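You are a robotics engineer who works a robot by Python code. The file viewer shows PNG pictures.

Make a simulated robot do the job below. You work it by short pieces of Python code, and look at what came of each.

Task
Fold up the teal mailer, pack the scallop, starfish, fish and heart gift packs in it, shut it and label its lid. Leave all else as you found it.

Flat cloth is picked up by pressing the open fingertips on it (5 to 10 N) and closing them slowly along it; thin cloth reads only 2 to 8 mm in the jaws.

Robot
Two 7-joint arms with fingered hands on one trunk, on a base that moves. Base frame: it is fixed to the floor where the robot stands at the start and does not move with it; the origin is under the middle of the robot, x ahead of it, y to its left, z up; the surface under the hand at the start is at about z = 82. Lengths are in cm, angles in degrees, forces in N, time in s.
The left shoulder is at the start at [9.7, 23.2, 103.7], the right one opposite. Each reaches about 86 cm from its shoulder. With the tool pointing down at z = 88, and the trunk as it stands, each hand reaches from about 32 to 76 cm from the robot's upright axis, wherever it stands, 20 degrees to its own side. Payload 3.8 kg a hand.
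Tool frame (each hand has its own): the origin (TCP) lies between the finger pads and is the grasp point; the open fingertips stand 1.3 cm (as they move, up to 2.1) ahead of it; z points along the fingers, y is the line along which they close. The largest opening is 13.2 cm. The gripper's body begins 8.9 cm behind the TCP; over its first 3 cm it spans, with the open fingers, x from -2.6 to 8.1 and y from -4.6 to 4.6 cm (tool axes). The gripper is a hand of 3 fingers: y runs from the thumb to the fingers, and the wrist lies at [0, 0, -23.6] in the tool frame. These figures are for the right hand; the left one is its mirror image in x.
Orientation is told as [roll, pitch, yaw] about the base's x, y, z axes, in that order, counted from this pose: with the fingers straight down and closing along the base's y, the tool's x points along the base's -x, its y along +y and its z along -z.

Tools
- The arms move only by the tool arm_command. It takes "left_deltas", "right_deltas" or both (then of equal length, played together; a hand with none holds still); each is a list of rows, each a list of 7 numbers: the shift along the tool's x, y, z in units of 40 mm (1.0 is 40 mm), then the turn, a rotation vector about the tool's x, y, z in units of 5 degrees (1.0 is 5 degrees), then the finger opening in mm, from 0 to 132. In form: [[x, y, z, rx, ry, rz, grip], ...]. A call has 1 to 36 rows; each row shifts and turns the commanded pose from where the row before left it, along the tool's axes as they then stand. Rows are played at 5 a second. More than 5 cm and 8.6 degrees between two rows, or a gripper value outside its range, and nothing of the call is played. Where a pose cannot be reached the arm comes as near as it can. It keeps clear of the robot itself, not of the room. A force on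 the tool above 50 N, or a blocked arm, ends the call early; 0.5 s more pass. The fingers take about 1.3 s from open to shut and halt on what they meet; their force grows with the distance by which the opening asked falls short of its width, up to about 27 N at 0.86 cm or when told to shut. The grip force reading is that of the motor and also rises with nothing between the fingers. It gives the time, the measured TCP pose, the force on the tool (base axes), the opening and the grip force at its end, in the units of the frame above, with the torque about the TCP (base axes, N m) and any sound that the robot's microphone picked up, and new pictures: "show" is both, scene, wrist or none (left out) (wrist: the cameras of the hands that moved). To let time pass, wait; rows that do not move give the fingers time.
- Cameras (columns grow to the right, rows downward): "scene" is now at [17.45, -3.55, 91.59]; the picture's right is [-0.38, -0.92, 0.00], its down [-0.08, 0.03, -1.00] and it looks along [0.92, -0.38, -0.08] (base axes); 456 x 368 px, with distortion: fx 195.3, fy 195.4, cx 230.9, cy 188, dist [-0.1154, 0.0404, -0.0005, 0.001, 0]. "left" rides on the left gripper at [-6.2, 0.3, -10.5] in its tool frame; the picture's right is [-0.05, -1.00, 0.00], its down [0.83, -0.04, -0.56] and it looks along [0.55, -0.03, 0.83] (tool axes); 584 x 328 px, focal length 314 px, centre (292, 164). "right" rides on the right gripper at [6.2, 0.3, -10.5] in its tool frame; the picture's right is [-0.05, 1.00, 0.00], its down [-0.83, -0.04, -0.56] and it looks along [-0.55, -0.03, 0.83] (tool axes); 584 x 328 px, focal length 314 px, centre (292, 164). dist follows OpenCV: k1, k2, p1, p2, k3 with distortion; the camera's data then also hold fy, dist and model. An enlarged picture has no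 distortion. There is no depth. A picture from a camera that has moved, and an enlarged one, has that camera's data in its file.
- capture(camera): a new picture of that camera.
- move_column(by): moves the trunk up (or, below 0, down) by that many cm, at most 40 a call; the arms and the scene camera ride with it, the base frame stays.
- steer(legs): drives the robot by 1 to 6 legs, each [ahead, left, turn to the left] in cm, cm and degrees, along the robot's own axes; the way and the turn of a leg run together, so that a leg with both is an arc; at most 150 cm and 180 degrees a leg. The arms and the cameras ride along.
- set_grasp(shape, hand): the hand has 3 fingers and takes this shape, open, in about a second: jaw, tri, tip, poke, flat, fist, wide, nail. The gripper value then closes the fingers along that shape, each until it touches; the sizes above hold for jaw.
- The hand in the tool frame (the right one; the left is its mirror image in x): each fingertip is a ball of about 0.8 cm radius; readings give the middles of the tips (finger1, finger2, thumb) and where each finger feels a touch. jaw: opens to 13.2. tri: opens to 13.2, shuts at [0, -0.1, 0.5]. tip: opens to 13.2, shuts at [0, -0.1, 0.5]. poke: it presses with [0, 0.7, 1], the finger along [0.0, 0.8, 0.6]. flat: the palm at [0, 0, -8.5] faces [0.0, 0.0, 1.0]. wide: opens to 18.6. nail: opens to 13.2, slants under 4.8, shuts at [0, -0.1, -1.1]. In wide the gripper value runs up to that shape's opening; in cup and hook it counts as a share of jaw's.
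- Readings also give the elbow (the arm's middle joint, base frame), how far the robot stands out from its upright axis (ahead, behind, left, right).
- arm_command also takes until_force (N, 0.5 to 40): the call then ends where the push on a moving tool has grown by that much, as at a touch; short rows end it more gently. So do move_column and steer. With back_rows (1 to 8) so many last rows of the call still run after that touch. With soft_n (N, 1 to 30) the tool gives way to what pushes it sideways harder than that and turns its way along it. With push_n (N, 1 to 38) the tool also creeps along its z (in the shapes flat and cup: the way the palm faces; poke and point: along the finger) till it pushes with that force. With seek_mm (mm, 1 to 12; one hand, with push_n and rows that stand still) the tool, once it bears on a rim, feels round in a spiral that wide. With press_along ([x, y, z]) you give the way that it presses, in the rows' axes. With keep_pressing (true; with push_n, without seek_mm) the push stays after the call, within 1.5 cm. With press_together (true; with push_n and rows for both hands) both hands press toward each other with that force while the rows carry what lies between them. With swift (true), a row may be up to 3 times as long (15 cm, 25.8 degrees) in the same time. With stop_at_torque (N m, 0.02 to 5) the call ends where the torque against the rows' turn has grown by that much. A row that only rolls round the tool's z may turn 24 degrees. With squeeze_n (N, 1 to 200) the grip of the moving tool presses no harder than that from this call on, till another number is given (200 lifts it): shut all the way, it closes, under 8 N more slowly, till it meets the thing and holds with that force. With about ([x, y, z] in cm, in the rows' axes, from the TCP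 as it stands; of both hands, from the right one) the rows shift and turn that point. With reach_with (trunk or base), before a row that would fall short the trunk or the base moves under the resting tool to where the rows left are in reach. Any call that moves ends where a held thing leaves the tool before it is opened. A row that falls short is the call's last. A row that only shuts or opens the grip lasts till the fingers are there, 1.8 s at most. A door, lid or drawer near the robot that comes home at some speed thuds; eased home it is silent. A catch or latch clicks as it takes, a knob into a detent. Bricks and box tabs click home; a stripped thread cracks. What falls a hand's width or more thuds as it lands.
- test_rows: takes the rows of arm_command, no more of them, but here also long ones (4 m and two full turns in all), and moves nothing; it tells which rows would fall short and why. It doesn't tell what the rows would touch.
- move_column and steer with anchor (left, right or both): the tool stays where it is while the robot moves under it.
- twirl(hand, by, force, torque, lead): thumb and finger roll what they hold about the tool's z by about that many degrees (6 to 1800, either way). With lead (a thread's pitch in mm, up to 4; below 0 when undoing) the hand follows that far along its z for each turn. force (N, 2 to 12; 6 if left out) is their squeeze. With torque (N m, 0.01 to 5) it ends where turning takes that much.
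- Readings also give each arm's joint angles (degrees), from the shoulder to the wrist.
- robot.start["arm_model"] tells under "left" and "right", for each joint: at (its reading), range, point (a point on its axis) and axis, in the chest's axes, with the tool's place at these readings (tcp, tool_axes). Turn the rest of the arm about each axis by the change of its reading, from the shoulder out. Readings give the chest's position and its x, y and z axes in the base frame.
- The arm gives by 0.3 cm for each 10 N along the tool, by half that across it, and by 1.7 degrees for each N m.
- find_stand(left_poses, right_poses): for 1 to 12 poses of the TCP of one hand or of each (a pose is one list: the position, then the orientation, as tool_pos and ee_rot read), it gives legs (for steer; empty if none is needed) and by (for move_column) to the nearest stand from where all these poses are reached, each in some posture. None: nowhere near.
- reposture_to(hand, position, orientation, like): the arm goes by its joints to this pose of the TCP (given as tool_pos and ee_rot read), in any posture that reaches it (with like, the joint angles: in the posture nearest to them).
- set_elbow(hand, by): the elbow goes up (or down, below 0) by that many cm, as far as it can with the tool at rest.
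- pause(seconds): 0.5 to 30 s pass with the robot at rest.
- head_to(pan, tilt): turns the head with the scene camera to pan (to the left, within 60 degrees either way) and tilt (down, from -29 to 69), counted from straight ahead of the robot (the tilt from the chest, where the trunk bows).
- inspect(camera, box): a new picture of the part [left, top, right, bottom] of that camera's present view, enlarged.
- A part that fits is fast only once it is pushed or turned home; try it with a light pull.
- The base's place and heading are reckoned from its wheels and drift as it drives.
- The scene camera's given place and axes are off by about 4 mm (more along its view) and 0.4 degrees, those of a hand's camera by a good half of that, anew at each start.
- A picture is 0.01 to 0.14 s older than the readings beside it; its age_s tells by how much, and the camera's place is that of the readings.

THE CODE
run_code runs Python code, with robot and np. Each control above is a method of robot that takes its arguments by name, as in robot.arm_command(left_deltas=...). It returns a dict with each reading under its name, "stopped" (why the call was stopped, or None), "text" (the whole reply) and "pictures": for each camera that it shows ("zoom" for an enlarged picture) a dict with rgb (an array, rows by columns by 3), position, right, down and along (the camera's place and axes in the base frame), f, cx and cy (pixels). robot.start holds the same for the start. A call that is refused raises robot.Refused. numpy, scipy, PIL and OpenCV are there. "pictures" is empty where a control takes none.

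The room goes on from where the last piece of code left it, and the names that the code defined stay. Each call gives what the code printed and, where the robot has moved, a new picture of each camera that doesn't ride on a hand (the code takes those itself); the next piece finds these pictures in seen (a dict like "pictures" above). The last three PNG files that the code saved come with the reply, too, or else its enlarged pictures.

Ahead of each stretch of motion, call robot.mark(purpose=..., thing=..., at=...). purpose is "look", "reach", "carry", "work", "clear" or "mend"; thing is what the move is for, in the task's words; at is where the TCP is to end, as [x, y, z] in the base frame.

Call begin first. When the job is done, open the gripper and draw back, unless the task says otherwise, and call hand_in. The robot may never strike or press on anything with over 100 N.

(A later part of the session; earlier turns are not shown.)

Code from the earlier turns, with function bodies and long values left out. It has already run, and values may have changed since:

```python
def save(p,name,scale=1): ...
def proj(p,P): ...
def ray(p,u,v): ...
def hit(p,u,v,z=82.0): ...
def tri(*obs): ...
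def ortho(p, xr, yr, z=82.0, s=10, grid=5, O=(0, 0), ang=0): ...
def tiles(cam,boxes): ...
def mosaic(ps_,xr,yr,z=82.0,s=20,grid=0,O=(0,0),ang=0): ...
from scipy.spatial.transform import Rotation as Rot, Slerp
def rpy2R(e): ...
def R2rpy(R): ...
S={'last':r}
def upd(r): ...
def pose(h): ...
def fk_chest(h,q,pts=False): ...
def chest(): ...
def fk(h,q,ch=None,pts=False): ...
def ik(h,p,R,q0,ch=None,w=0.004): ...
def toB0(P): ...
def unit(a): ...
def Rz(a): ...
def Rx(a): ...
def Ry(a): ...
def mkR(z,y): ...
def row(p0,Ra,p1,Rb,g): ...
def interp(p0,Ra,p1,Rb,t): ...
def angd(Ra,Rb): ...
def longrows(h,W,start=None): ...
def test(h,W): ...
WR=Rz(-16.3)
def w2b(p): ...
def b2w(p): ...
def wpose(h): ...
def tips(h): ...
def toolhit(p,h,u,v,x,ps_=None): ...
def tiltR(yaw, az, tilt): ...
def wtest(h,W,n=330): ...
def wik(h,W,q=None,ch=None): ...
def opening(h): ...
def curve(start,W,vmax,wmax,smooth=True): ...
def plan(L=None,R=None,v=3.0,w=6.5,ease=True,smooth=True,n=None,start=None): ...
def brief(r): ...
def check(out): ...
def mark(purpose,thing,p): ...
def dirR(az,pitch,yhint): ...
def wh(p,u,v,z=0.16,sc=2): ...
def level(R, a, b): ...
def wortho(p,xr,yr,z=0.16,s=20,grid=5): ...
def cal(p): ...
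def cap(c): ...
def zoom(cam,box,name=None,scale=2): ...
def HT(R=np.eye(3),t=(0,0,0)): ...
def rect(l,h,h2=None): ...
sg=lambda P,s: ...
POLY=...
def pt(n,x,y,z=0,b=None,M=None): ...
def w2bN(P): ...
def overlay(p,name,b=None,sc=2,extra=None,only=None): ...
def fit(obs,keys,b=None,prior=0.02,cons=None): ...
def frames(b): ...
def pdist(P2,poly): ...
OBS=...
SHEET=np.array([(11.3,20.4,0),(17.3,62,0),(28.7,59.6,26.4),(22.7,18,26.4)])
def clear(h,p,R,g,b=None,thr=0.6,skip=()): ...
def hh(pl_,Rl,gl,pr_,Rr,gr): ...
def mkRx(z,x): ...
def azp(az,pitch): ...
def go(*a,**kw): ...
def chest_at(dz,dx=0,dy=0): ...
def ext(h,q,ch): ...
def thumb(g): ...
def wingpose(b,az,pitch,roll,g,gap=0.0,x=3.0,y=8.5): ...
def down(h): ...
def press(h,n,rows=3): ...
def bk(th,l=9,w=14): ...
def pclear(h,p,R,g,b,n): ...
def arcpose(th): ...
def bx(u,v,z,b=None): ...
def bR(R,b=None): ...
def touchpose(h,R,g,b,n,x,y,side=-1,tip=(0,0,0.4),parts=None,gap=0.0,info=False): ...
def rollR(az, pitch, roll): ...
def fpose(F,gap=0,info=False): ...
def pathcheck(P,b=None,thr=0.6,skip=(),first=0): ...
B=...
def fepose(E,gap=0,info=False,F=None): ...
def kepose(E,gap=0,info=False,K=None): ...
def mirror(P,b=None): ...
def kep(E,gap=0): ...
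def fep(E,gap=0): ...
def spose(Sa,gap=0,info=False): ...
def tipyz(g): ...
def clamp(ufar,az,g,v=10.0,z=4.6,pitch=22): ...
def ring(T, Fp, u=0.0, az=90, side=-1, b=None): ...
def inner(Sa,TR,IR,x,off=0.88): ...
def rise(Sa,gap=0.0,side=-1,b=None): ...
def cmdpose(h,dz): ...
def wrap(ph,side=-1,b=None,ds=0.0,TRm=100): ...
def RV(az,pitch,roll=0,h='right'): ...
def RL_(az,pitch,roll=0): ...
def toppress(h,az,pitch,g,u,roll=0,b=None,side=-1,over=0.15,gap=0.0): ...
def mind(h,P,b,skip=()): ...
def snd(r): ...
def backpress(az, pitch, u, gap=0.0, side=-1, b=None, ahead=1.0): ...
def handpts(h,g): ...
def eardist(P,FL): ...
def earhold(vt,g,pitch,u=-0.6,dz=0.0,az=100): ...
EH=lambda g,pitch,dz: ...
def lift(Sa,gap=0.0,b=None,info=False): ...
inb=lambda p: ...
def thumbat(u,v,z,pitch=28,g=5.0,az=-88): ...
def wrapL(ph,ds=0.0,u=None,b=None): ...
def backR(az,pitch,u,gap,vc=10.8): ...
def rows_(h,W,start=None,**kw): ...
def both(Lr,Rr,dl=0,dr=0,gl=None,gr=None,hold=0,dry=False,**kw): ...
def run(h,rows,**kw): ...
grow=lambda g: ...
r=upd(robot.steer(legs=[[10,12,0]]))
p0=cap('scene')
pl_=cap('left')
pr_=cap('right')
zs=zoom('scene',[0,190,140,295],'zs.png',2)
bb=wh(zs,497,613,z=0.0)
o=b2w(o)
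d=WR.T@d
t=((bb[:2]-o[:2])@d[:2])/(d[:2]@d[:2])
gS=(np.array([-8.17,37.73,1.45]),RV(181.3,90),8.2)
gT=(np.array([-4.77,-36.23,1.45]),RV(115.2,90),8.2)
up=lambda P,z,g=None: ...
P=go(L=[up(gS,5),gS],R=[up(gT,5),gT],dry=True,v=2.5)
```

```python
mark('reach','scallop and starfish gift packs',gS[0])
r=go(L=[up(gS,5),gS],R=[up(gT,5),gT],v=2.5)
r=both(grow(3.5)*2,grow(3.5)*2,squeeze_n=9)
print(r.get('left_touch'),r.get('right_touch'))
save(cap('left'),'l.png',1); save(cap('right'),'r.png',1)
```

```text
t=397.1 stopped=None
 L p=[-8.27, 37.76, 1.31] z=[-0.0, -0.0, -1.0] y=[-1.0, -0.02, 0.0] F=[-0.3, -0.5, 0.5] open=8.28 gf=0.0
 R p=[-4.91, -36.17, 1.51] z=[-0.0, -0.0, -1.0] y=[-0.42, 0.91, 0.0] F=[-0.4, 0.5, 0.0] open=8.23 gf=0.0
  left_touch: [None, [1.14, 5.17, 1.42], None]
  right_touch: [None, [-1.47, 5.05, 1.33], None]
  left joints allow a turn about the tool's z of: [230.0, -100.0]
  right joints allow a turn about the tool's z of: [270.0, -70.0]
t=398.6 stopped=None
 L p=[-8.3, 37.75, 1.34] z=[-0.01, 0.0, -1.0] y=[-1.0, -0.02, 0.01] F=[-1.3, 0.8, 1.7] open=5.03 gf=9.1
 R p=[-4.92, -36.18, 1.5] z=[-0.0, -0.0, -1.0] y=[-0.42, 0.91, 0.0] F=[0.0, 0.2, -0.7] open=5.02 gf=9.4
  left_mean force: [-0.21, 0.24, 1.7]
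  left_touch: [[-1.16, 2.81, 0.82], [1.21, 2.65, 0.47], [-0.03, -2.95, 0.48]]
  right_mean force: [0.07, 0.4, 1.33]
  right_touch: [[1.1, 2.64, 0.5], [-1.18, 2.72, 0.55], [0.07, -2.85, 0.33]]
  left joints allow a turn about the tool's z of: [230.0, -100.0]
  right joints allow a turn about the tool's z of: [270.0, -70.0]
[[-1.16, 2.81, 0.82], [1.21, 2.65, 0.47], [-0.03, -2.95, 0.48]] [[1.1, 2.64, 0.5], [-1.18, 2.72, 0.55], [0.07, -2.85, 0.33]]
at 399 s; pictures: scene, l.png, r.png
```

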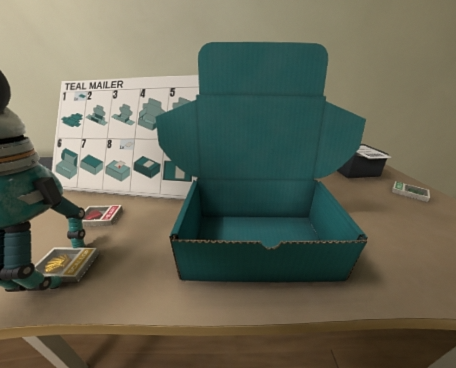

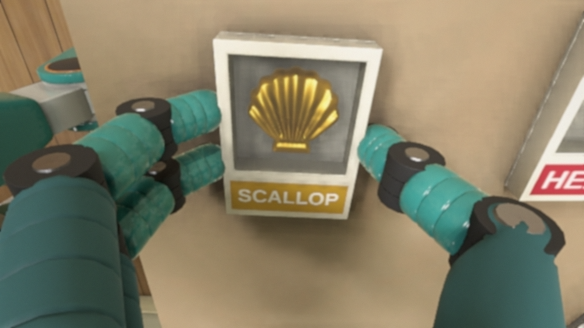

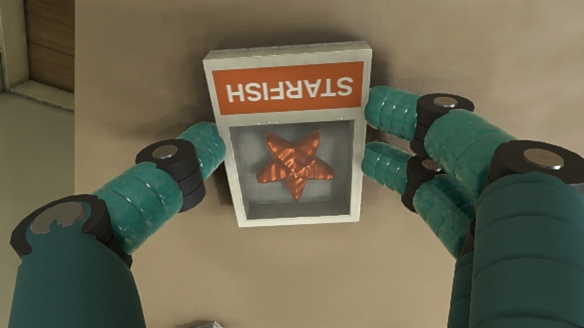

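```python
Rin=bR(RV(180,90))
pl,Rl=wpose('left'); pr,Rr_=wpose('right'); g=3.5
WL_=[(pl+[0.2,-0.3,6],Rl,g),(bx(-1.8,22,12.3),Rin,g),(bx(-0.2,10,13),Rin,g),(bx(0.3,4.6,10.5),Rin,g),(bx(0.3,4.1,6),Rin,g),(bx(0.3,4.1,1.8),Rin,g)]
WR_=[(pr+[0,0.3,6],RV(122,90),g),(bx(-0.5,-33,12),RV(160,90),g),(bx(0.0,-20,12.5),Rin,g)]
Lr,PL=rows_('left',WL_,v=3.0); Rr,PR=rows_('right',WR_,v=2.6,w=5,n=len(Lr))
print(len(Lr),len(Rr))
def packclear(h,P,dz,b=None):
    # distance of a held pack to the box panels
    M=frames(b or B); out=[]
    C=np.array([(x,y,z) for x in np.linspace(-3.8,3.8,9) for y in (-2.8,0,2.8) for z in (dz,dz-1.4)])
    for i,(p,R,g) in enumerate(P):
        Q0=p+C@R.T; best=(9,'')
        for n,poly in POLY.items():
            if n=='base': continue
            Q=(np.linalg.inv(M[n])@np.c_[Q0,np.ones(len(Q0))].T).T; d=np.hypot(pdist(Q[:,:2],poly),Q[:,2]).min()
            best=min(best,(d,n))
        out.append((round(best[0],1),best[1],i))
    return min(out)
pathcheck({'left':PL,'right':PR},thr=0.7,skip=('scallop','starfish','table')); print(packclear('left',PL,1.35),packclear('right',PR,1.5))
both(Lr,Rr,dry=True)
```

```text
16 16
left 15 [-2.6 11.5  1.8] base:thT+ 0.3
hands 14.9
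(np.float64(2.6), 'TL', 11) (np.float64(5.2), 'SR', 15)
rows 16 every row is in reach
left
at 399 s; pictures: scene
```

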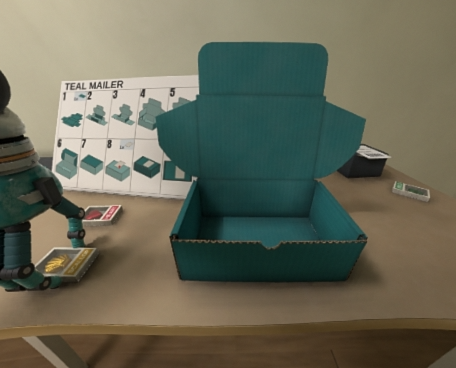

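```python
mark('carry','scallop gift pack',WL_[-1][0])
r=both(Lr,Rr,hold=1); snd(r)
save(cap('left'),'l.png',1); save(cap('right'),'r.png',1)
```

```text
t=402.3 stopped=None
 L p=[-2.69, 11.32, 1.93] z=[0.01, 0.0, -1.0] y=[-1.0, 0.01, -0.01] F=[-1.0, -0.5, -0.4] open=5.01 gf=8.5
 R p=[-3.1, -12.59, 12.51] z=[0.0, -0.0, -1.0] y=[-1.0, 0.02, -0.0] F=[-0.2, -1.4, 0.3] open=5.02 gf=8.9
  left_touch: [[-1.17, 2.58, 0.52], [1.22, 2.64, 0.55], [0.0, -2.88, 0.39]]
  right_touch: [[1.11, 2.59, 0.52], [-1.22, 2.6, 0.54], [-0.04, -2.84, 0.39]]
  left joints allow a turn about the tool's z of: [240.0, -130.0]
  right joints allow a turn about the tool's z of: [300.0, -40.0]
at 402 s; pictures: scene, l.png, r.png
```

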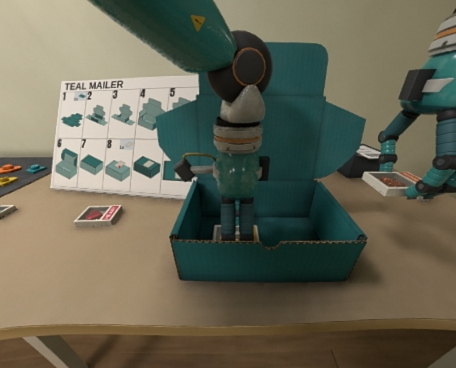

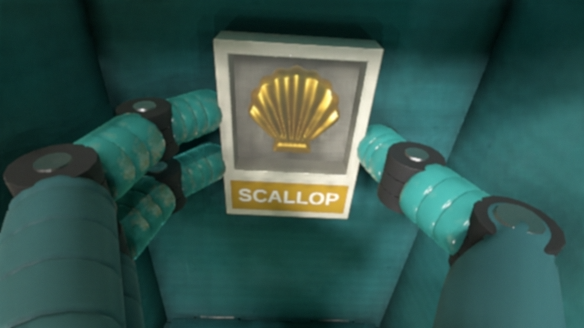

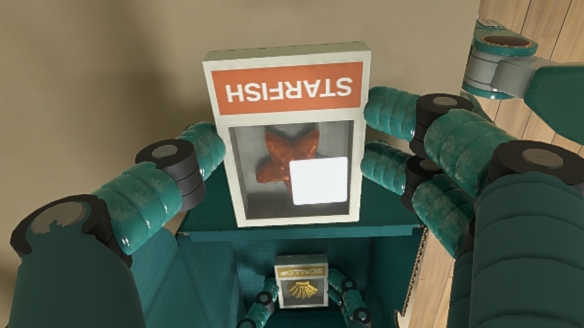

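```python
def seqP(h,rows,start=None):
    p,R=wpose(h) if start is None else start[:2]; P=[]
    for rr in rows:
        p=p+R@np.array(rr[:3])*4; R=R@Rot.from_rotvec(np.radians(np.array(rr[3:6])*5)).as_matrix(); P.append((p,R,rr[6]/10))
    return P
def pad(rows,N,d=0,g0=None):
    z=lambda g:[0,0,0,0,0,0,g]
    rows=[z(rows[0][6] if g0 is None else g0*10)]*d+rows; return rows+[z(rows[-1][6])]*(N-len(rows))
pl,Rl=wpose('left'); pr,Rr_=wpose('right')
p1=pl+[0,0,-0.22]
fish=np.array([3.5,63.6,0])
WL_=[(bx(0.3,4.2,7),Rin,6.9),(bx(0.0,7,12),Rin,6.9),(bx(-1.5,22,13),RV(165+0,90) if False else bR(RV(200,90)),7.5),(np.array([1.5,52,11.5]),RV(255,90),8.2),(fish+[0,0,8],RV(270,90),8.2)]
Lr,PL=rows_('left',WL_,v=3.6,w=7.5,start={'left':(p1,Rl,6.9)})
Lr=[row(pl,Rl,p1,Rl,3.5)]+grow(6.9)+Lr
WR_=[(bx(0.2,-9,12.8),Rin,3.5),(bx(0.3,-4.6,10.3),Rin,3.5),(bx(0.3,-4.1,6),Rin,3.5),(bx(0.3,-4.1,1.85),Rin,3.5)]
Rr,PR=rows_('right',WR_,v=2.3)
N=len(Lr); Rr=pad(Rr,N,d=max(0,N-len(Rr)-1)); print(len(Lr),len(Rr))
PL=seqP('left',Lr); PR=seqP('right',Rr)
pathcheck({'left':PL,'right':PR},thr=0.7,skip=('scallop','starfish','table','base')); print(packclear('right',PR,1.5))
both(Lr,Rr,dry=True)
```

```text
22 22
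hands 14.6
(np.float64(2.2), 'IR', 14)
rows 22 every row is in reach
left
at 402 s; pictures: scene
```

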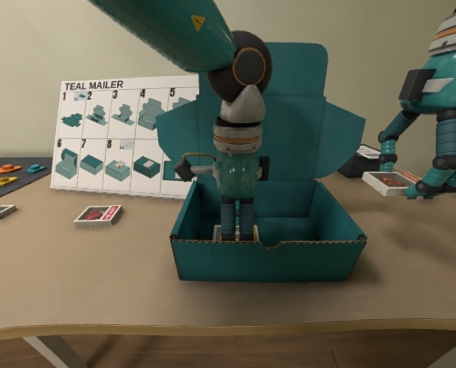

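```python
Rr,PR=rows_('right',WR_,v=2.0); Rr=pad(Rr,N,d=7); PR=seqP('right',Rr); print(len(Rr),min(hh(*a,*c)[0] for a,c in zip(PL,PR)))
mark('carry','starfish gift pack',WR_[-1][0])
r=both(Lr,Rr); snd(r)
pl_=cap('left'); save(pl_,'l.png',2); save(cap('right'),'r.png',1)
```

```text
22 14.6
t=408.1 stopped=None
 L p=[3.77, 63.82, 7.87] z=[-0.01, -0.0, -1.0] y=[-0.0, -1.0, 0.0] F=[-0.1, 0.4, -0.6] open=8.01 gf=0.1
 R p=[-2.96, 3.32, 1.86] z=[0.0, 0.0, -1.0] y=[-1.0, 0.01, -0.0] F=[-0.7, 0.7, 0.3] open=4.97 gf=8.9
  right_touch: [[1.16, 2.67, 0.48], [-1.2, 2.5, 0.42], [0.03, -2.92, 0.41]]
  left joints allow a turn about the tool's z of: [260.0, -90.0]
  right joints allow a turn about the tool's z of: [300.0, -60.0]
at 408 s; pictures: scene, l.png, r.png
```

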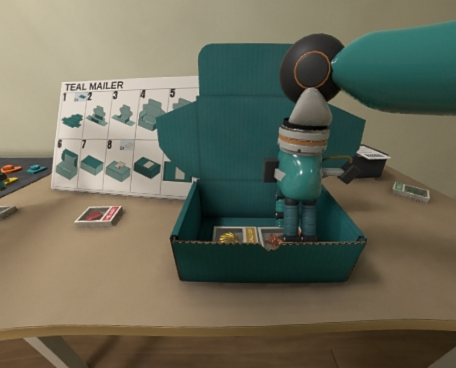

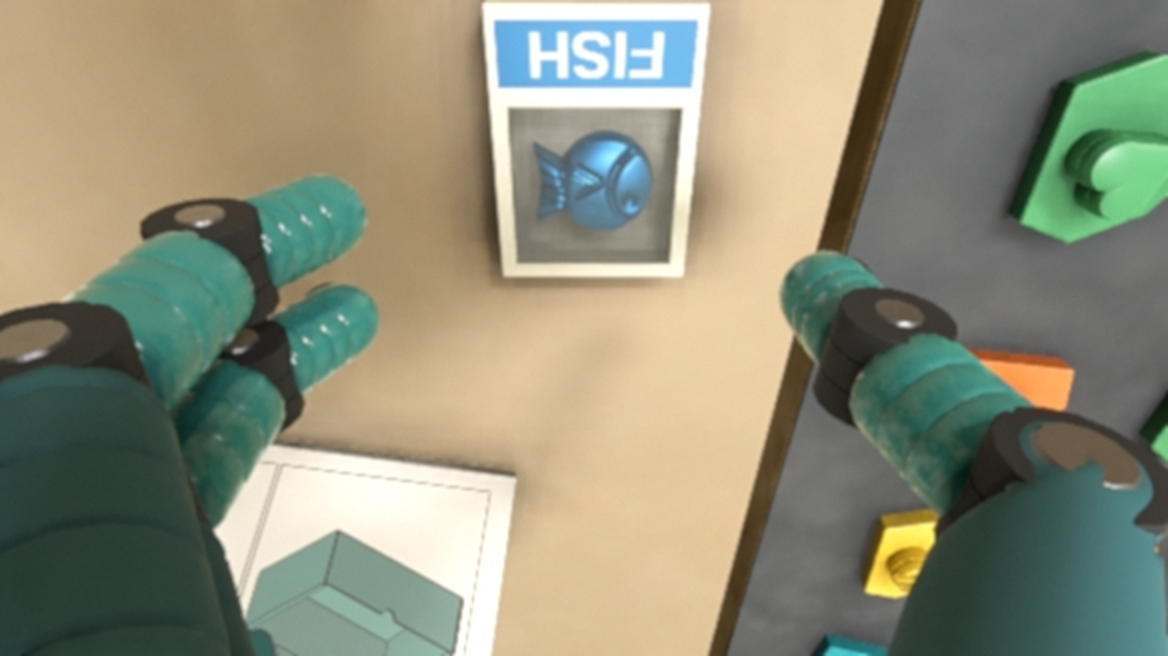

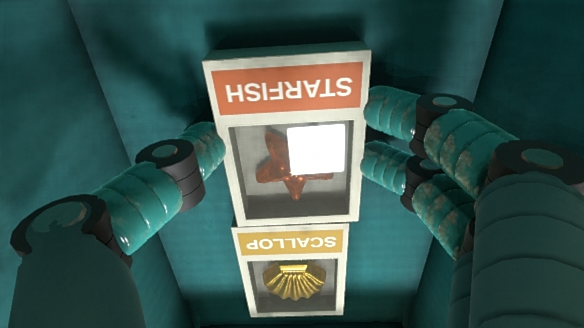

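```python
c=np.array([wh(pl_,*q,z=1.38) for q in [(502,277),(684,276),(710,4),(482,3)]]); print(c, c.mean(0), [np.round(np.degrees(np.arctan2(*(c[j]-c[i])[1::-1])),1) for i,j in((0,1),(3,2),(2,1),(3,0))],np.linalg.norm(c[0]-c[3]))
fishc=c.mean(0)
def wingax(h,b):
    n='WL' if h=='left' else 'WR'; s=-1 if h=='left' else 1; M=frames(b)
    o=pt(n,0,0,M=M); ex=unit(pt(n,1,0,M=M)-o); ey=unit(pt(n,0,s,M=M)-o); en=unit(pt(n,0,0,1,M=M)-o)
    return n,s,M,ex,ey,en
def wingpose(h,b,x=5.2,y=10.7,io=0,al=0,g=0,flip=False):
    n,s,M,ex,ey,en=wingax(h,b)   # en: inner normal
    io,al=np.radians(io),np.radians(al)
    back=ey*np.cos(io)+ex*np.sin(io); yy=en*np.cos(al)+back*np.sin(al); back=back*np.cos(al)-en*np.sin(al)
    return (pt(n,x,s*y,M=M),mkR(-back,-yy if flip else yy),g)
def bb_(**k): b=dict(B); b.update(k); return b
for h in ('left','right'): print(np.round(wingax(h,B)[3:],2), np.round(wingpose(h,B)[0],1))
print(S['last']['chest position'], b2w(np.array(S['last']['chest position'])), b2w(cap('scene')['position']))
for du in (0,5,10):
  for al in (0,15):
    for h in ('left','right'):
        W=[wingpose(h,bb_(WL=w,WR=w,LID=l,u=B['u']+du*l/50),al=al) for w,l in ((0,0),(45,0),(95,5),(95,20),(95,35),(95,50))]
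        print(du,al,h,wtest(h,W,260))
```

```text
[[ 7.1  61.32  1.38]
 [ 6.77 66.86  1.38]
 [-0.63 66.45  1.38]
 [-0.36 60.99  1.38]] [ 3.22  63.905  1.38 ] [np.float64(93.4), np.float64(92.8), np.float64(3.2), np.float64(2.5)] 7.467295360436736
[[-0.01  1.    0.  ]
 [ 0.11 -0.    0.99]
 [-0.99 -0.01  0.11]] [ 6.6 22.9 18.9]
[[-0.09 -1.    0.01]
 [ 0.11 -0.    0.99]
 [-0.99  0.09  0.11]] [ 5.9 -8.3 18.9]
[0.34, 10.98, 117.85] [-48.87041599  12.10005954  35.85      ] [-27.38642997  12.12620461  24.3       ]
0 0 left every row is in reach left fingertips at the last pose, as now bent (base frame): [[41.8, -0.7, 93.5], [43.5, -1.0, 95.2], [44.8, 8.6, 93.8]]
0 0 right every row is in reach right fingertips at the last pose, as now bent (base frame): [[38.2, -12.0, 93.4], [39.8, -12.7, 95.0], [36.6, -18.6, 93.9]]
0 15 left every row is in reach left fingertips at the last pose, as now bent (base frame): [[41.0, -0.3, 94.4], [42.7, -0.6, 96.0], [45.6, 8.1, 92.9]]
0 15 right every row is in reach right fingertips at the last pose, as now bent (base frame): [[37.6, -11.9, 94.0], [39.2, -12.6, 95.6], [37.2, -18.6, 93.2]]
5 0 left every row is in reach left fingertips at the last pose, as now bent (base frame): [[46.6, -2.0, 93.5], [48.3, -2.4, 95.2], [49.6, 7.2, 93.8]]
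5 0 right every row is in reach right fingertips at the last pose, as now bent (base frame): [[43.0, -13.4, 93.4], [44.6, -14.2, 95.0], [41.4, -20.0, 93.8]]
5 15 left every row is in reach left fingertips at the last pose, as now bent (base frame): [[45.7, -1.8, 94.4], [47.4, -2.1, 96.1], [50.4, 6.7, 92.9]]
5 15 right every row is in reach right fingertips at the last pose, as now bent (base frame): [[42.4, -13.3, 94.0], [44.0, -14.0, 95.6], [42.0, -20.0, 93.2]]
10 0 left every row is in reach left fingertips at the last pose, as now bent (base frame): [[51.4, -3.5, 93.5], [53.1, -3.8, 95.2], [54.4, 5.8, 93.8]]
10 0 right every row is in reach right fingertips at the last pose, as now bent (base frame): [[47.8, -14.8, 93.3], [49.4, -15.6, 95.0], [46.2, -21.4, 93.8]]
10 15 left every row is in reach left fingertips at the last pose, as now bent (base frame): [[50.5, -3.2, 94.4], [52.2, -3.5, 96.1], [55.2, 5.3, 93.0]]
10 15 right every row is in reach right fingertips at the last pose, as now bent (base frame): [[47.2, -14.7, 94.0], [48.8, -15.4, 95.6], [46.8, -21.4, 93.2]]
at 408 s; pictures: scene
```

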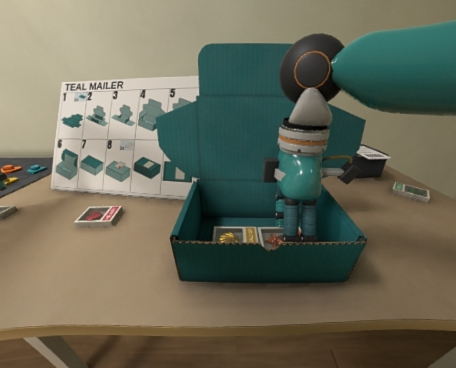

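```python
for h in ('left','right'):
    for l2 in (55,60,70,80):
        W=[wingpose(h,bb_(WL=w,WR=w,LID=l)) for w,l in ((0,0),(45,0),(95,5),(95,20),(95,35),(95,l2))]
        print(l2,h,wtest(h,W,400).split('fingertips')[0])
    W=[wingpose(h,bb_(WL=w,WR=w,LID=l)) for w,l in ((0,0),(45,0),(95,5),(95,20),(95,35),(95,52))]
    wik(h,W)
    print('wrist',[np.round(p-R[:,2]*23.6,1).tolist() for p,R,g in W])
```

```text
55 left left hand would fall short: row 6 (row 6: joint 5, 6, 7 at its end (1 is at the shoulder); short by 1.0 cm and 5.0 degrees; another posture of the arm reaches the last pose; with reach_with the robot looks for a place from which the rows are in reach) left 
60 left left hand would fall short: row 6 (row 6: joint 5, 6, 7 at its end (1 is at the shoulder); short by 2.1 cm and 10.0 degrees; the last pose is in reach with the trunk moved by -5.0 cm; with reach_with the robot looks for a place from which the rows are in reach) left 
70 left left hand would fall short: row 6 (row 6: joint 5, 6, 7 at its end (1 is at the shoulder); short by 4.0 cm and 20.0 degrees; another posture of the arm reaches the last pose; with reach_with the robot looks for a place from which the rows are in reach) left 
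80 left left hand would fall short: row 6 (row 6: joint 5, 7 at its end (1 is at the shoulder); short by 6.0 cm and 30.0 degrees; another posture of the arm reaches the last pose; with reach_with the robot looks for a place from which the rows are in reach) left 
   [ 6.6 22.9 18.9] [111.  40. -98.  66. -62.  85.  43.] 0.0 0.0 elbow [-14.  42.  46.]
   [ 3.  21.5 19.2] [ 116.   42. -103.   77.  -58.   79.   94.] 0.0 0.0 elbow [-15.  42.  49.]
   [ 0.5 17.4 19. ] [ 125.   39. -112.   86.  -55.   67.  151.] 0.0 0.0 elbow [-16.  40.  53.]
   [-2.1 17.4 17.4] [ 140.   37. -129.  108.  -65.   41.  171.] 0.0 0.0 elbow [-20.  37.  59.]
   [-4.2 17.4 15.1] [ 157.   16. -147.  114.  -52.   17.  172.] 2.4 7.3 elbow [-27.  25.  63.]
   [-5.8 17.5 12. ] [ 156.   -3. -147.  132.   31.  -41.  108.] 0.0 0.0 elbow [-28.  15.  58.]
wrist [[9.1, 22.9, 42.3], [5.5, 21.4, 42.7], [0.9, 17.4, 42.6], [-7.8, 17.5, 40.3], [-15.6, 17.6, 35.8], [-22.7, 17.7, 28.4]]
55 right every row is in reach right 
60 right every row is in reach right 
70 right every row is in reach right 
80 right every row is in reach right 
   [ 6.3 -8.4 18.9] [  93.   50.  -69.   72.   97.  -99. -138.] 0.0 0.0 elbow [-16. -26.  40.]
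   [ 2.7 -6.8 19.2] [ 99.  56. -79.  83. 105. -92. -86.] 0.0 0.0 elbow [-17. -27.  43.]
   [ 0.3 -2.7 19. ] [106.  56. -88.  95. 106. -82. -26.] 0.0 0.0 elbow [-17. -26.  46.]
   [-2.3 -2.6 17.4] [105.  63. -89. 116.  88. -74.  -8.] 0.0 0.0 elbow [-19. -30.  46.]
   [-4.4 -2.6 15.1] [100.  64. -90. 133.  62. -75.  13.] 0.0 0.0 elbow [-20. -31.  44.]
   [-6.  -2.6 12. ] [ 92.  59. -98. 144.  29. -88.  31.] 0.0 0.0 elbow [-18. -30.  39.]
wrist [[8.8, -8.4, 42.3], [5.1, -6.8, 42.7], [0.7, -2.7, 42.6], [-8.0, -2.6, 40.3], [-15.9, -2.5, 35.8], [-23.0, -2.4, 28.4]]
at 408 s; pictures: scene
```

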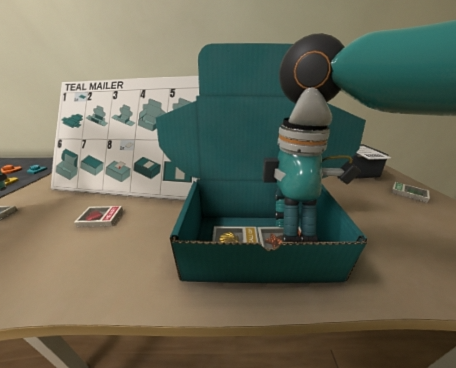

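```python
AM=robot.start['arm_model']
for h in ('left','right'): print(h,[j['range'] for j in AM[h]['joints']] if 'joints' in AM[h] else AM[h])
def sim(h,W,q=None,ch=None,step=12):
    q=np.array(S['last'][h+'_joint angles'] if q is None else q,float); p0,Ra=fk(h,q,ch); out=[]
    for p,R,g in W:
        p1,Rb=w2b(p),WR@R; n=int(max(1,angd(Ra,Rb)/step,np.linalg.norm(p1-p0)/8))
        for t in np.arange(1,n+1)/n: q,e,ea=ik(h,*interp(p0,Ra,p1,Rb,t),q,ch)
        out.append((q.copy(),e,ea)); p0,Ra=p1,Rb
    return out
```

```text
left {'at': [137.62, 51.13, -70.38, 92.82, -67.73, 103.4, -13.74], 'range': [[-66.0, 170.0], [-23.0, 147.0], [-147.0, 147.0], [2.0, 144.0], [-164.0, 164.0], [-115.0, 115.0], [-172.0, 172.0]], 'point': [[2.0, 17.39, 0.0], [3.38, 23.24, 3.39], [8.78, 26.65, 10.65], [21.72, 31.86, 28.64], [24.14, 23.77, 33.94], [25.74, 4.66, 40.4], [28.56, 4.65, 35.68]], 'axis': [[0.0, -0.9553, -0.2955], [-0.7386, -0.1992, 0.644], [-0.5592, -0.3523, -0.7504], [0.8221, -0.1194, -0.5566], [-0.079, 0.9444, -0.3191], [0.8333, 0.2382, 0.4988], [-0.5139, 0.0014, 0.8578]], 'slides': [False, False, False, False, False, False, False], 'tcp': [37.88, 4.62, 20.13], 'tool_axes': [[-0.8578, -0.0008, -0.5139], [0.0001, 1.0, -0.0016], [0.5139, -0.0014, -0.8578]]}
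right {'at': [93.5, 86.78, -19.82, 130.27, 120.45, -115.17, -14.37], 'range': [[-66.0, 170.0], [-23.0, 147.0], [-147.0, 147.0], [2.0, 144.0], [-164.0, 164.0], [-115.0, 115.0], [-172.0, 172.0]], 'point': [[2.0, -17.39, 0.0], [4.04, -23.65, 2.07], [7.4, -32.25, 4.94], [16.03, -51.14, 14.26], [17.05, -44.04, 21.18], [16.51, -26.29, 30.89], [19.35, -26.3, 26.18]], 'axis': [[0.0, -0.9553, 0.2955], [0.0611, -0.295, -0.9536], [0.348, -0.8891, 0.2973], [-0.9008, -0.2293, 0.3689], [-0.0268, 0.877, 0.4798], [0.8302, -0.2478, 0.4994], [0.5154, -0.0003, -0.857]], 'slides': [False, False, False, False, False, False, False], 'tcp': [28.69, -26.3, 10.64], 'tool_axes': [[-0.857, -0.0003, -0.5154], [-0.0001, 1.0, -0.0005], [0.5154, -0.0003, -0.857]]}
at 408 s; pictures: none, as the robot has not moved
```

```python
head=np.array([-30.5,12.1,24.3])
def headd(h,P):
    p,R,g=P; nm,Q,rd=handpts(h,g); Q=p+Q@R.T; return round((np.linalg.norm(Q-head,axis=1)-rd).min(),1)
seq=((0,0),(30,0),(60,0),(95,4),(95,20),(95,35),(95,51))
qL0=np.array([111,40,-98,66,-62,85,43.])
for flip in (False,True):
  for io in (0,15,30):
    for al in (0,15):
      for du in (0,6):
        bs=[bb_(WL=w,WR=w,LID=l,u=B['u']+du*l/51) for w,l in seq]
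        W=[wingpose('left',b,io=io,al=al,flip=flip) for b in bs]
        q0=qL0.copy(); q0[6]-=180*flip
        o=sim('left',W,q0)
        cl=min(mind('left',P,b,skip=('WL',)) for P,b in zip(W,bs))
        print(flip,io,al,du,'err',round(max(x[1] for x in o),1),round(max(x[2] for x in o),1),'j6',np.round([x[0][5] for x in o]).astype(int),'j7',np.round([x[0][6] for x in o]).astype(int)[[0,3,4,5,6]],'j1',round(max(x[0][0] for x in o)),'head',headd('left',W[-1]),cl)
```

```text
False 0 0 0 err 6.7 15.9 j6 [84 81 78 69 42 17  1] j7 [ 43 151 171 172 172] j1 170 head 5.9 (1.0, 'TUCK:bar+')
False 0 0 6 err 5.6 19.2 j6 [84 81 78 70 47 19 20] j7 [ 43 150 169 172 172] j1 150 head 10.9 (1.0, 'TUCK:bar+')
False 0 15 0 err 7.0 23.0 j6 [103  89  76  56  26   7   6] j7 [ 27 144 165 172 172] j1 149 head 9.8 (2.3, 'IL:f1T-')
False 0 15 6 err 5.7 19.4 j6 [103  89  76  56  32   7   5] j7 [ 27 143 163 172 172] j1 145 head 13.9 (2.3, 'IL:f1T-')
False 15 0 0 err 6.2 15.1 j6 [ 77  67  64  58  20  12 -63] j7 [ 39 168 172 172 108] j1 170 head 1.7 (2.1, 'IL:f1T-')
False 15 0 6 err 8.8 30.2 j6 [77 67 64 59 21 21 23] j7 [ 39 168 172 172 172] j1 153 head 6.6 (2.1, 'IL:f1T-')
False 15 15 0 err 10.2 33.6 j6 [97 76 59 41  9  8  8] j7 [ 25 162 172 172 172] j1 152 head 7.2 (2.2, 'IL:f1T-')
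False 15 15 6 err 8.9 30.2 j6 [97 76 59 42  9  8  5] j7 [ 25 161 172 172 172] j1 148 head 10.6 (2.2, 'IL:f1T-')
False 30 0 0 err 6.7 21.1 j6 [ 71  51  53 109 115 113 108] j7 [ 32 172 172 172 172] j1 111 head 2.8 (2.1, 'IL:f1T-')
False 30 0 6 err 5.6 19.7 j6 [ 71  51  53 108 111 106  98] j7 [ 32 172 172 172 172] j1 111 head 6.0 (2.1, 'IL:f1T-')
False 30 15 0 err 6.1 19.0 j6 [92 62 41 87 98 92 86] j7 [ 20 172 167 172 172] j1 111 head 7.8 (2.1, 'IL:f1T-')
False 30 15 6 err 5.1 17.6 j6 [92 62 41 85 94 85 76] j7 [ 20 172 166 172 172] j1 111 head 10.2 (2.1, 'IL:f1T-')
True 0 0 0 err 0.0 0.0 j6 [85 81 79 74 64 68 83] j7 [-137  -26   -1   24   47] j1 120 head 5.9 (-1.6, 'TUCK:cam-')
True 0 0 6 err 0.0 0.0 j6 [85 81 79 74 64 65 75] j7 [-137  -27   -6   17   36] j1 119 head 10.9 (-1.6, 'TUCK:cam-')
True 0 15 0 err 0.0 0.0 j6 [104  90  77  59  48  57  75] j7 [-152  -32   -6   20   33] j1 117 head 9.8 (1.2, 'TUCK:cam-')
True 0 15 6 err 0.0 0.0 j6 [104  90  77  60  48  52  65] j7 [-152  -33  -11   13   25] j1 117 head 13.9 (1.2, 'TUCK:cam-')
True 15 0 0 err 0.0 0.0 j6 [78 69 66 70 70 81 95] j7 [-140   -9   18   40   66] j1 118 head 1.7 (0.6, 'TUCK:cam+')
True 15 0 6 err 0.0 0.0 j6 [78 69 66 70 69 77 88] j7 [-140   -9   13   33   53] j1 117 head 6.6 (0.6, 'TUCK:cam+')
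True 15 15 0 err 0.3 0.8 j6 [98 78 62 53 57 73 81] j7 [-154  -14   14   30  103] j1 136 head 7.2 (1.6, 'IL:f2T-')
True 15 15 6 err 0.9 3.0 j6 [98 78 62 53 55 66 70] j7 [-154  -15   10   25   95] j1 135 head 10.6 (1.6, 'IL:f2T-')
True 30 0 0 err 0.0 0.0 j6 [ 74  56  58  76  83  94 104] j7 [-145    8   32   56   88] j1 122 head 2.8 (1.6, 'IL:f2d-')
True 30 0 6 err 0.0 0.0 j6 [74 56 58 76 81 89 99] j7 [-145    7   28   48   73] j1 116 head 6.0 (1.6, 'IL:f2d-')
True 30 15 0 err 0.1 0.5 j6 [ 95  67  50  62  73  78 105] j7 [-157    3   22   77   97] j1 130 head 7.8 (1.6, 'IL:f2d-')
True 30 15 6 err 0.8 2.2 j6 [95 67 50 62 70 73 93] j7 [-157    3   19   60   92] j1 125 head 10.2 (1.6, 'IL:f2d-')
at 408 s; pictures: none, as the robot has not moved
```

```python
def tuckpose(b,x=4.0,y=-8.8,io=0,g=0,back=0):
    M=frames(b); o=pt('TUCK',0,0,M=M); ex=unit(pt('TUCK',1,0,M=M)-o); ey=unit(pt('TUCK',0,1,M=M)-o); en=unit(pt('TUCK',0,0,1,M=M)-o)
    io=np.radians(io); z=ey*np.cos(io)-ex*np.sin(io)
    return (pt('TUCK',x,y,M=M)-z*back,mkR(z,-en),g)
for io in (0,15,25):
    bs=[bb_(TUCK=t) for t in (0,0,40,80,115)]
    W=[(bx(0.3,-5,13),Rin,6.9),tuckpose(B,io=io,back=6,g=4.5)]+[tuckpose(b,io=io) for b in bs[1:]]
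    b2=bb_(TUCK=60); W+=[tuckpose(bs[-1],io=io,back=6,g=4)]+[wingpose('right',bb_(TUCK=60,WL=w,WR=w,LID=l,u=B['u']+5*l/51),io=25) for w,l in seq]
    print('io',io); wik('right',W); print(wtest('right',W).split('fingertips')[0])
    print([mind('right',P,b,skip=('TUCK',)) for P,b in zip(W[1:6],bs)])
```

```text
io 0
   [-2.7  2.4 13. ] [  86.   47.  -67.  101.   88.  -92. -108.] 0.0 0.0 elbow [-15. -25.  36.]
   [ 7.2 -7.5 26.7] [  54.   50.  -21.   62.  -36.   83. -165.] 0.0 0.0 elbow [-23. -32.  24.]
   [ 7.3 -1.5 26.7] [  52.   40.  -13.   68.  -48.   79. -157.] 0.0 0.0 elbow [-22. -28.  20.]
   [ 4.6 -1.4 26.1] [  50.   10.   31.   86.  -90.  107. -172.] 2.6 5.2 elbow [-22. -15.  13.]
   [ 3.  -1.4 23.9] [  43.   14.   24.  115.  -90.  100. -172.] 11.6 25.2 elbow [-25. -18.  12.]
   [ 3.1 -1.4 21.5] [  77.   66.  -89.   79. -162.  -65. -139.] 0.0 0.0 elbow [-22. -35.  35.]
   [ 3.  -7.4 21.5] [  84.   68. -106.   72. -153.  -77. -144.] 0.0 0.0 elbow [-22. -35.  38.]
   [ 6.3 -8.4 18.9] [  99.   27. -147.    2. -164. -107. -172.] 5.9 14.3 elbow [-12. -15.  36.]
   [ 3.7 -7.6 19.1] [  98.   30. -147.    2. -164. -102. -157.] 10.2 18.0 elbow [-13. -16.  36.]
   [ 1.8 -5.7 19.3] [  98.   28. -147.    2. -164.  -97. -129.] 13.9 27.3 elbow [-12. -15.  36.]
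   [ 0.8 -2.7 19.1] [  99.   25. -147.    2. -164.  -91.  -95.] 16.9 40.2 elbow [-12. -13.  36.]
   [-0.4 -2.6 17.4] [  96.   25. -147.    2. -164.  -79. -104.] 22.5 40.8 elbow [-13. -14.  34.]
   [-1.  -2.6 15.1] [  92.   22. -147.    2. -164.  -63. -111.] 27.4 39.9 elbow [-13. -13.  31.]
   [-0.9 -2.6 12.2] [  65.  -23. -132.    2. -159.   76. -142.] 22.5 32.7 elbow [-28.   6.  16.]
right hand would fall short: row 4, 5, 6, 7, 8, 9, 10, 11, 12, 13, 14 (row 4: joint 7 at its end (1 is at the shoulder); short by 0.8 cm and 12.0 degrees; another posture of the arm reaches the last pose; with reach_with the robot looks for a place from which the rows are in reach) right 
[(4.7, 'WR:f2T-'), (2.0, 'LID:f2T-'), (2.0, 'LID:f2T+'), (2.0, 'LID:f2T+'), (0.5, 'WR:body+')]
io 15
   [-2.7  2.4 13. ] [  86.   47.  -67.  101.   88.  -92. -108.] 0.0 0.0 elbow [-15. -25.  36.]
   [ 7.4 -7.3 28.2] [  71.   63.  -52.   64.  -24.   78. -168.] 0.0 0.0 elbow [-22. -34.  33.]
   [ 7.3 -1.5 26.7] [  64.   55.  -38.   70.  -38.   74. -159.] 0.0 0.0 elbow [-21. -32.  29.]
   [ 4.6 -1.4 26.1] [  46.   22.   17.   91.  -89.   95. -172.] 0.5 1.1 elbow [-24. -21.  14.]
   [ 3.  -1.4 23.9] [  78.   78.  -88.   99. -155.  -42. -108.] 0.0 0.0 elbow [-26. -38.  38.]
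   [ 3.1 -1.4 21.5] [  69.   72.  -84.   93. -148.  -49. -153.] 0.0 0.0 elbow [-26. -38.  34.]
   [ 1.5 -7.2 21. ] [  70.   78.  -90.   91. -147.  -58. -153.] 0.0 0.0 elbow [-28. -39.  36.]
   [ 6.3 -8.4 18.9] [  99.   27. -147.    2. -164. -107. -172.] 5.9 14.3 elbow [-12. -15.  36.]
   [ 3.7 -7.6 19.1] [  98.   30. -147.    2. -164. -102. -157.] 10.2 18.0 elbow [-13. -16.  36.]
   [ 1.8 -5.7 19.3] [  98.   28. -147.    2. -164.  -97. -129.] 13.9 27.3 elbow [-12. -15.  36.]
   [ 0.8 -2.7 19.1] [  99.   25. -147.    2. -164.  -91.  -95.] 16.9 40.2 elbow [-12. -13.  36.]
   [-0.4 -2.6 17.4] [  96.   25. -147.    2. -164.  -79. -104.] 22.5 40.8 elbow [-13. -14.  34.]
   [-1.  -2.6 15.1] [  92.   22. -147.    2. -164.  -63. -111.] 27.4 39.9 elbow [-13. -13.  31.]
   [-0.9 -2.6 12.2] [  65.  -23. -132.    2. -159.   76. -142.] 22.5 32.7 elbow [-28.   6.  16.]
right hand would fall short: row 5, 6, 7, 8, 9, 10, 11, 12, 13, 14 (row 5: joint 7 at its end (1 is at the shoulder); short by 2.7 cm and 42.0 degrees; another posture of the arm reaches the last pose; with reach_with the robot looks for a place from which the rows are in reach) right 
[(5.7, 'LID:f2T-'), (1.9, 'LID:f2T-'), (1.9, 'LID:f2T+'), (1.9, 'LID:f2T+'), (1.7, 'WR:thm+')]
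io 25
   [-2.7  2.4 13. ] [  86.   47.  -67.  101.   88.  -92. -108.] 0.0 0.0 elbow [-15. -25.  36.]
   [ 7.5 -6.9 29.2] [  84.   67.  -70.   64.  -21.   77. -167.] 0.0 0.0 elbow [-21. -34.  39.]
   [ 7.3 -1.5 26.7] [  76.   60.  -55.   71.  -35.   72. -159.] 0.0 0.0 elbow [-20. -33.  34.]
   [ 4.6 -1.4 26.1] [  47.   55.  -17.   97.  -67.   61. -172.] 0.0 0.0 elbow [-26. -35.  23.]
   [ 3.  -1.4 23.9] [  80.   82.  -90.  109. -141.  -28. -121.] 0.0 0.0 elbow [-28. -39.  40.]
   [ 3.1 -1.4 21.5] [  54.   72.  -68.  102. -143.  -37. -161.] 0.0 0.0 elbow [-29. -39.  30.]
   [ 0.6 -6.8 20.7] [  49.   79.  -67.  102. -145.  -45. -159.] 0.0 0.0 elbow [-32. -41.  32.]
   [ 6.3 -8.4 18.9] [  99.   27. -147.    2. -164. -107. -172.] 5.9 14.3 elbow [-12. -15.  36.]
   [ 3.7 -7.6 19.1] [  98.   30. -147.    2. -164. -102. -157.] 10.2 18.0 elbow [-13. -16.  36.]
   [ 1.8 -5.7 19.3] [  98.   28. -147.    2. -164.  -97. -129.] 13.9 27.3 elbow [-12. -15.  36.]
   [ 0.8 -2.7 19.1] [  99.   25. -147.    2. -164.  -91.  -95.] 16.9 40.2 elbow [-12. -13.  36.]
   [-0.4 -2.6 17.4] [  96.   25. -147.    2. -164.  -79. -104.] 22.5 40.8 elbow [-13. -14.  34.]
   [-1.  -2.6 15.1] [  92.   22. -147.    2. -164.  -63. -111.] 27.4 39.9 elbow [-13. -13.  31.]
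   [-0.9 -2.6 12.2] [  65.  -23. -132.    2. -159.   76. -142.] 22.5 32.7 elbow [-28.   6.  16.]
right hand would fall short: row 5, 6, 7, 8, 9, 10, 11, 12, 13, 14 (row 5: joint 7 at its end (1 is at the shoulder); short by 2.2 cm and 33.0 degrees; another posture of the arm reaches the last pose; with reach_with the robot looks for a place from which the rows are in reach) right 
[(6.3, 'LID:f2T-'), (1.9, 'LID:f2T-'), (1.9, 'LID:f2T+'), (1.9, 'LID:f2T+'), (1.8, 'LID:f2T+')]
at 408 s; pictures: scene
```

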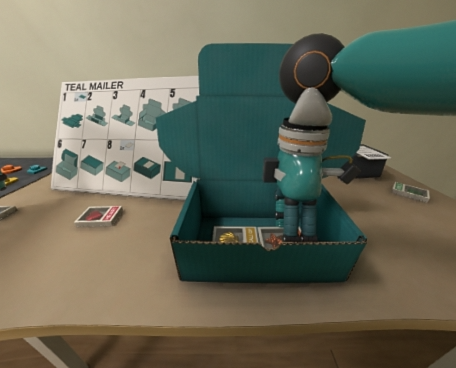

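```python
for io in (0,15,25):
    bs=[bb_(TUCK=t) for t in (0,0,40,80,115)]
    T0=tuckpose(B,io=io,back=6,g=4.5)
    W=[(bx(0.3,-5,13),Rin,6.9),(bx(0,-15,21),Rx(30)@RV(90,90),6),T0]+[tuckpose(b,io=io) for b in bs[1:]]
    b2=bb_(TUCK=60); W+=[tuckpose(bs[-1],io=io,back=6,g=4)]+[wingpose('right',bb_(TUCK=60,WL=w,WR=w,LID=l,u=B['u']+5*l/51),io=25) for w,l in seq]
    print('io',io); wik('right',W); print(wtest('right',W).split('fingertips')[0])
```

```text
io 0
   [-2.7  2.4 13. ] [  86.   47.  -67.  101.   88.  -92. -108.] 0.0 0.0 elbow [-15. -25.  36.]
   [-3.2 -7.6 21. ] [ 80.  79. -62. 105. 119. -71. -49.] 0.0 0.0 elbow [-26. -38.  40.]
   [ 7.2 -7.5 26.7] [ 53.  47. -16.  61. 139. -85.  18.] 0.0 0.0 elbow [-23. -31.  23.]
   [ 7.3 -1.5 26.7] [ 52.  40. -12.  68. 131. -80.  23.] 0.0 0.0 elbow [-22. -28.  20.]
   [ 4.6 -1.4 26.1] [ 46.  36.  -3.  76. 123. -82. -11.] 0.0 0.0 elbow [-24. -27.  17.]
   [ 3.  -1.4 23.9] [ 42.  32.   1.  80. 119. -84. -51.] 0.0 0.0 elbow [-26. -26.  15.]
   [ 3.1 -1.4 21.5] [ 40.  29.   3.  77. 116. -87. -88.] 0.0 0.0 elbow [-26. -25.  14.]
   [ 3.  -7.4 21.5] [ 40.  36.   4.  71. 122. -92. -92.] 0.0 0.0 elbow [-26. -28.  15.]
   [ 6.3 -8.4 18.9] [  77.   55.  -47.   72.  103.  -94. -145.] 0.0 0.0 elbow [-18. -30.  34.]
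   [ 3.7 -7.6 19.1] [  73.   65.  -48.   95.   98.  -81. -103.] 0.0 0.0 elbow [-22. -35.  35.]
   [ 1.8 -5.7 19.3] [ 77.  66. -53. 110.  85. -81. -59.] 0.0 0.0 elbow [-22. -35.  37.]
   [ 0.8 -2.7 19.1] [ 88.  58. -65. 116.  72. -90.  -8.] 0.0 0.0 elbow [-18. -30.  39.]
   [-0.4 -2.6 17.4] [ 86.  61. -73. 131.  50. -88.   7.] 0.0 0.0 elbow [-19. -31.  38.]
   [-1.  -2.6 15.1] [ 82.  58. -84. 138.  23. -93.  19.] 0.0 0.0 elbow [-19. -31.  35.]
   [-0.9 -2.6 12.2] [  71.   52.  -92.  135.   -9. -100.   21.] 0.0 0.0 elbow [-19. -30.  28.]
every row is in reach right 
io 15
   [-2.7  2.4 13. ] [  86.   47.  -67.  101.   88.  -92. -108.] 0.0 0.0 elbow [-15. -25.  36.]
   [-3.2 -7.6 21. ] [ 80.  79. -62. 105. 119. -71. -49.] 0.0 0.0 elbow [-26. -38.  40.]
   [ 7.4 -7.3 28.2] [ 62.  55. -29.  63. 138. -84.  22.] 0.0 0.0 elbow [-21. -33.  29.]
   [ 7.3 -1.5 26.7] [ 60.  49. -25.  70. 130. -79.  27.] 0.0 0.0 elbow [-21. -31.  26.]
   [ 4.6 -1.4 26.1] [ 45.  47. -11.  89. 118. -69.  -1.] 0.0 0.0 elbow [-26. -32.  20.]
   [ 3.  -1.4 23.9] [ 33.  38.  -1.  97. 112. -65. -41.] 0.0 0.0 elbow [-30. -30.  14.]
   [ 3.1 -1.4 21.5] [ 30.  27.   5.  92. 112. -70. -84.] 0.0 0.0 elbow [-31. -25.  10.]
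   [ 1.5 -7.2 21. ] [ 27.  30.  11.  90. 117. -77. -86.] 0.0 0.0 elbow [-33. -27.  10.]
   [ 6.3 -8.4 18.9] [  75.   54.  -43.   72.  101.  -96. -144.] 0.0 0.0 elbow [-18. -30.  33.]
   [ 3.7 -7.6 19.1] [  71.   64.  -45.   95.   96.  -83. -103.] 0.0 0.0 elbow [-22. -34.  34.]
   [ 1.8 -5.7 19.3] [ 75.  65. -50. 110.  84. -82. -59.] 0.0 0.0 elbow [-22. -34.  36.]
   [ 0.8 -2.7 19.1] [ 87.  58. -63. 116.  71. -91.  -9.] 0.0 0.0 elbow [-18. -30.  38.]
   [-0.4 -2.6 17.4] [ 85.  60. -72. 131.  50. -89.   6.] 0.0 0.0 elbow [-19. -31.  38.]
   [-1.  -2.6 15.1] [ 81.  58. -83. 138.  23. -93.  18.] 0.0 0.0 elbow [-19. -31.  35.]
   [-0.9 -2.6 12.2] [ 70.  52. -91. 135.  -9. -99.  20.] 0.0 0.0 elbow [-20. -30.  28.]
every row is in reach right 
io 25
   [-2.7  2.4 13. ] [  86.   47.  -67.  101.   88.  -92. -108.] 0.0 0.0 elbow [-15. -25.  36.]
   [-3.2 -7.6 21. ] [ 80.  79. -62. 105. 119. -71. -49.] 0.0 0.0 elbow [-26. -38.  40.]
   [ 7.5 -6.9 29.2] [ 71.  59. -39.  64. 137. -85.  25.] 0.0 0.0 elbow [-21. -33.  33.]
   [ 7.3 -1.5 26.7] [ 67.  53. -35.  70. 129. -79.  29.] 0.0 0.0 elbow [-20. -31.  30.]
   [ 4.6 -1.4 26.1] [ 47.  57. -19.  97. 115. -59.   7.] 0.0 0.0 elbow [-26. -35.  24.]
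   [ 3.  -1.4 23.9] [ 29.  46.  -7. 107. 107. -48. -32.] 0.0 0.0 elbow [-32. -34.  16.]
   [ 3.1 -1.4 21.5] [ 24.  27.   3. 100. 112. -56. -83.] 0.0 0.0 elbow [-35. -26.   9.]
   [ 0.6 -6.8 20.7] [ 19.  29.  10. 100. 116. -63. -85.] 0.0 0.0 elbow [-38. -27.   8.]
   [ 6.3 -8.4 18.9] [  76.   54.  -44.   72.  101.  -96. -144.] 0.0 0.0 elbow [-18. -30.  33.]
   [ 3.7 -7.6 19.1] [  72.   64.  -46.   95.   96.  -83. -103.] 0.0 0.0 elbow [-22. -34.  34.]
   [ 1.8 -5.7 19.3] [ 76.  65. -51. 110.  84. -82. -59.] 0.0 0.0 elbow [-22. -34.  36.]
   [ 0.8 -2.7 19.1] [ 87.  58. -64. 116.  72. -91.  -9.] 0.0 0.0 elbow [-18. -30.  39.]
   [-0.4 -2.6 17.4] [ 85.  60. -72. 131.  50. -88.   6.] 0.0 0.0 elbow [-19. -31.  38.]
   [-1.  -2.6 15.1] [ 81.  58. -83. 138.  23. -93.  18.] 0.0 0.0 elbow [-19. -31.  35.]
   [-0.9 -2.6 12.2] [  70.   52.  -91.  135.   -9. -100.   21.] 0.0 0.0 elbow [-20. -30.  28.]
every row is in reach right
at 408 s; pictures: scene
```

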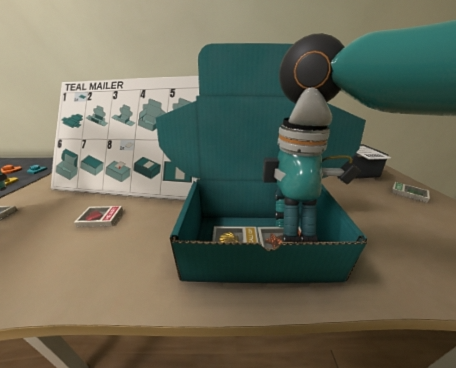

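```python
gF=(np.array([fishc[0],fishc[1],1.55]),RV(273,90),8.0)
Lr,PL=rows_('left',[up(gF,4),gF],v=2.5)
pr,Rr_=wpose('right'); Rr=[row(pr,Rr_,pr+[0,0,-0.08],Rr_,3.5)]
mark('reach','fish gift pack',gF[0])
r=both(Lr,Rr)
r=both(grow(3.5)*2,grow(6.9)*2,squeeze_n=9); snd(r)
save(cap('left'),'l.png',1); save(cap('right'),'r.png',1)
```

```text
t=409.5 stopped=None
 L p=[3.49, 63.72, 1.48] z=[0.01, -0.0, -1.0] y=[0.05, -1.0, 0.0] F=[-0.7, 0.4, 0.3] open=8.01 gf=0.0
 R p=[-2.93, 3.21, 1.78] z=[0.0, 0.0, -1.0] y=[-1.0, 0.01, -0.0] F=[0.1, -0.1, -0.3] open=4.97 gf=9.2
  right_touch: [[1.11, 2.55, 0.58], [-1.17, 2.64, 0.47], [-0.05, -2.93, 0.41]]
  left joints allow a turn about the tool's z of: [260.0, -90.0]
  right joints allow a turn about the tool's z of: [300.0, -60.0]
t=411.0 stopped=None
 L p=[3.44, 63.75, 1.47] z=[0.01, -0.0, -1.0] y=[0.05, -1.0, 0.0] F=[0.5, 0.7, -0.4] open=5.09 gf=8.7
 R p=[-2.94, 3.21, 1.79] z=[0.0, 0.0, -1.0] y=[-1.0, 0.01, -0.0] F=[-0.2, 0.2, 1.1] open=6.87 gf=0.0
  left_mean force: [-0.01, -0.28, -0.01]
  left_touch: [[-1.14, 2.7, 0.49], [1.18, 2.67, 0.6], [0.0, -2.78, 0.36]]
  right_mean force: [-0.08, 0.1, -0.07]
  left joints allow a turn about the tool's z of: [260.0, -90.0]
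  right joints allow a turn about the tool's z of: [300.0, -60.0]
at 411 s; pictures: scene, l.png, r.png
```

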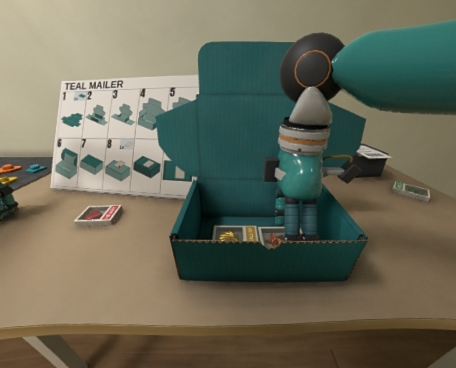

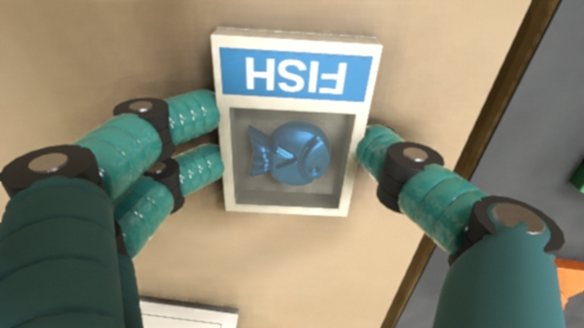

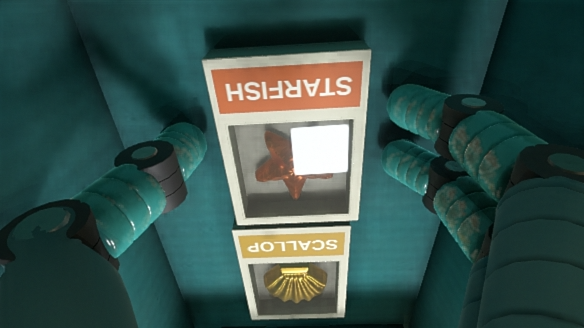

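```python
pl,Rl=wpose('left'); pr,Rr_=wpose('right'); g=3.5
WL_=[(pl+[-0.3,-1.5,5],RV(270,90),g),(np.array([-1.5,45,11.5]),RV(228,90),g),(bx(-1.2,20,12.8),bR(RV(190,90)),g),(bx(-0.1,9.5,13),Rin,g),(bx(0.3,4.5,10.3),Rin,g),(bx(0.3,4.1,6.5),Rin,g),(bx(0.3,4.1,3.2),Rin,g)]
IOT=12
T0=tuckpose(B,io=IOT,back=6,g=5.0)
WR_=[(bx(0.3,-4.2,7),Rin,6.9),(bx(0.0,-6,12.5),bR(RV(172,90)),6.6),(bx(-0.5,-14,21),Rx(28)@RV(100,90),5.5),(T0[0]+[-4,-2,-0.5],Rx(58)@RV(35,90),5.0),T0]
Lr,PL=rows_('left',WL_,v=3.2,w=7); Rr,PR=rows_('right',WR_,v=3.0,w=7.6)
print(len(Lr),len(Rr)); N=max(len(Lr),len(Rr)); Lr,PL=rows_('left',WL_,n=min(N,len(Lr)+3)); Lr=pad(Lr,N); PL=seqP('left',Lr)
pathcheck({'left':PL,'right':PR},thr=1.0,skip=('scallop','starfish','table','base')); print(packclear('left',PL,1.47))
both(Lr,Rr,dry=True)
```

```text
23 31
hands 13.8
(np.float64(2.4), 'IL', 21)
rows 31 every row is in reach
left
at 411 s; pictures: scene
```

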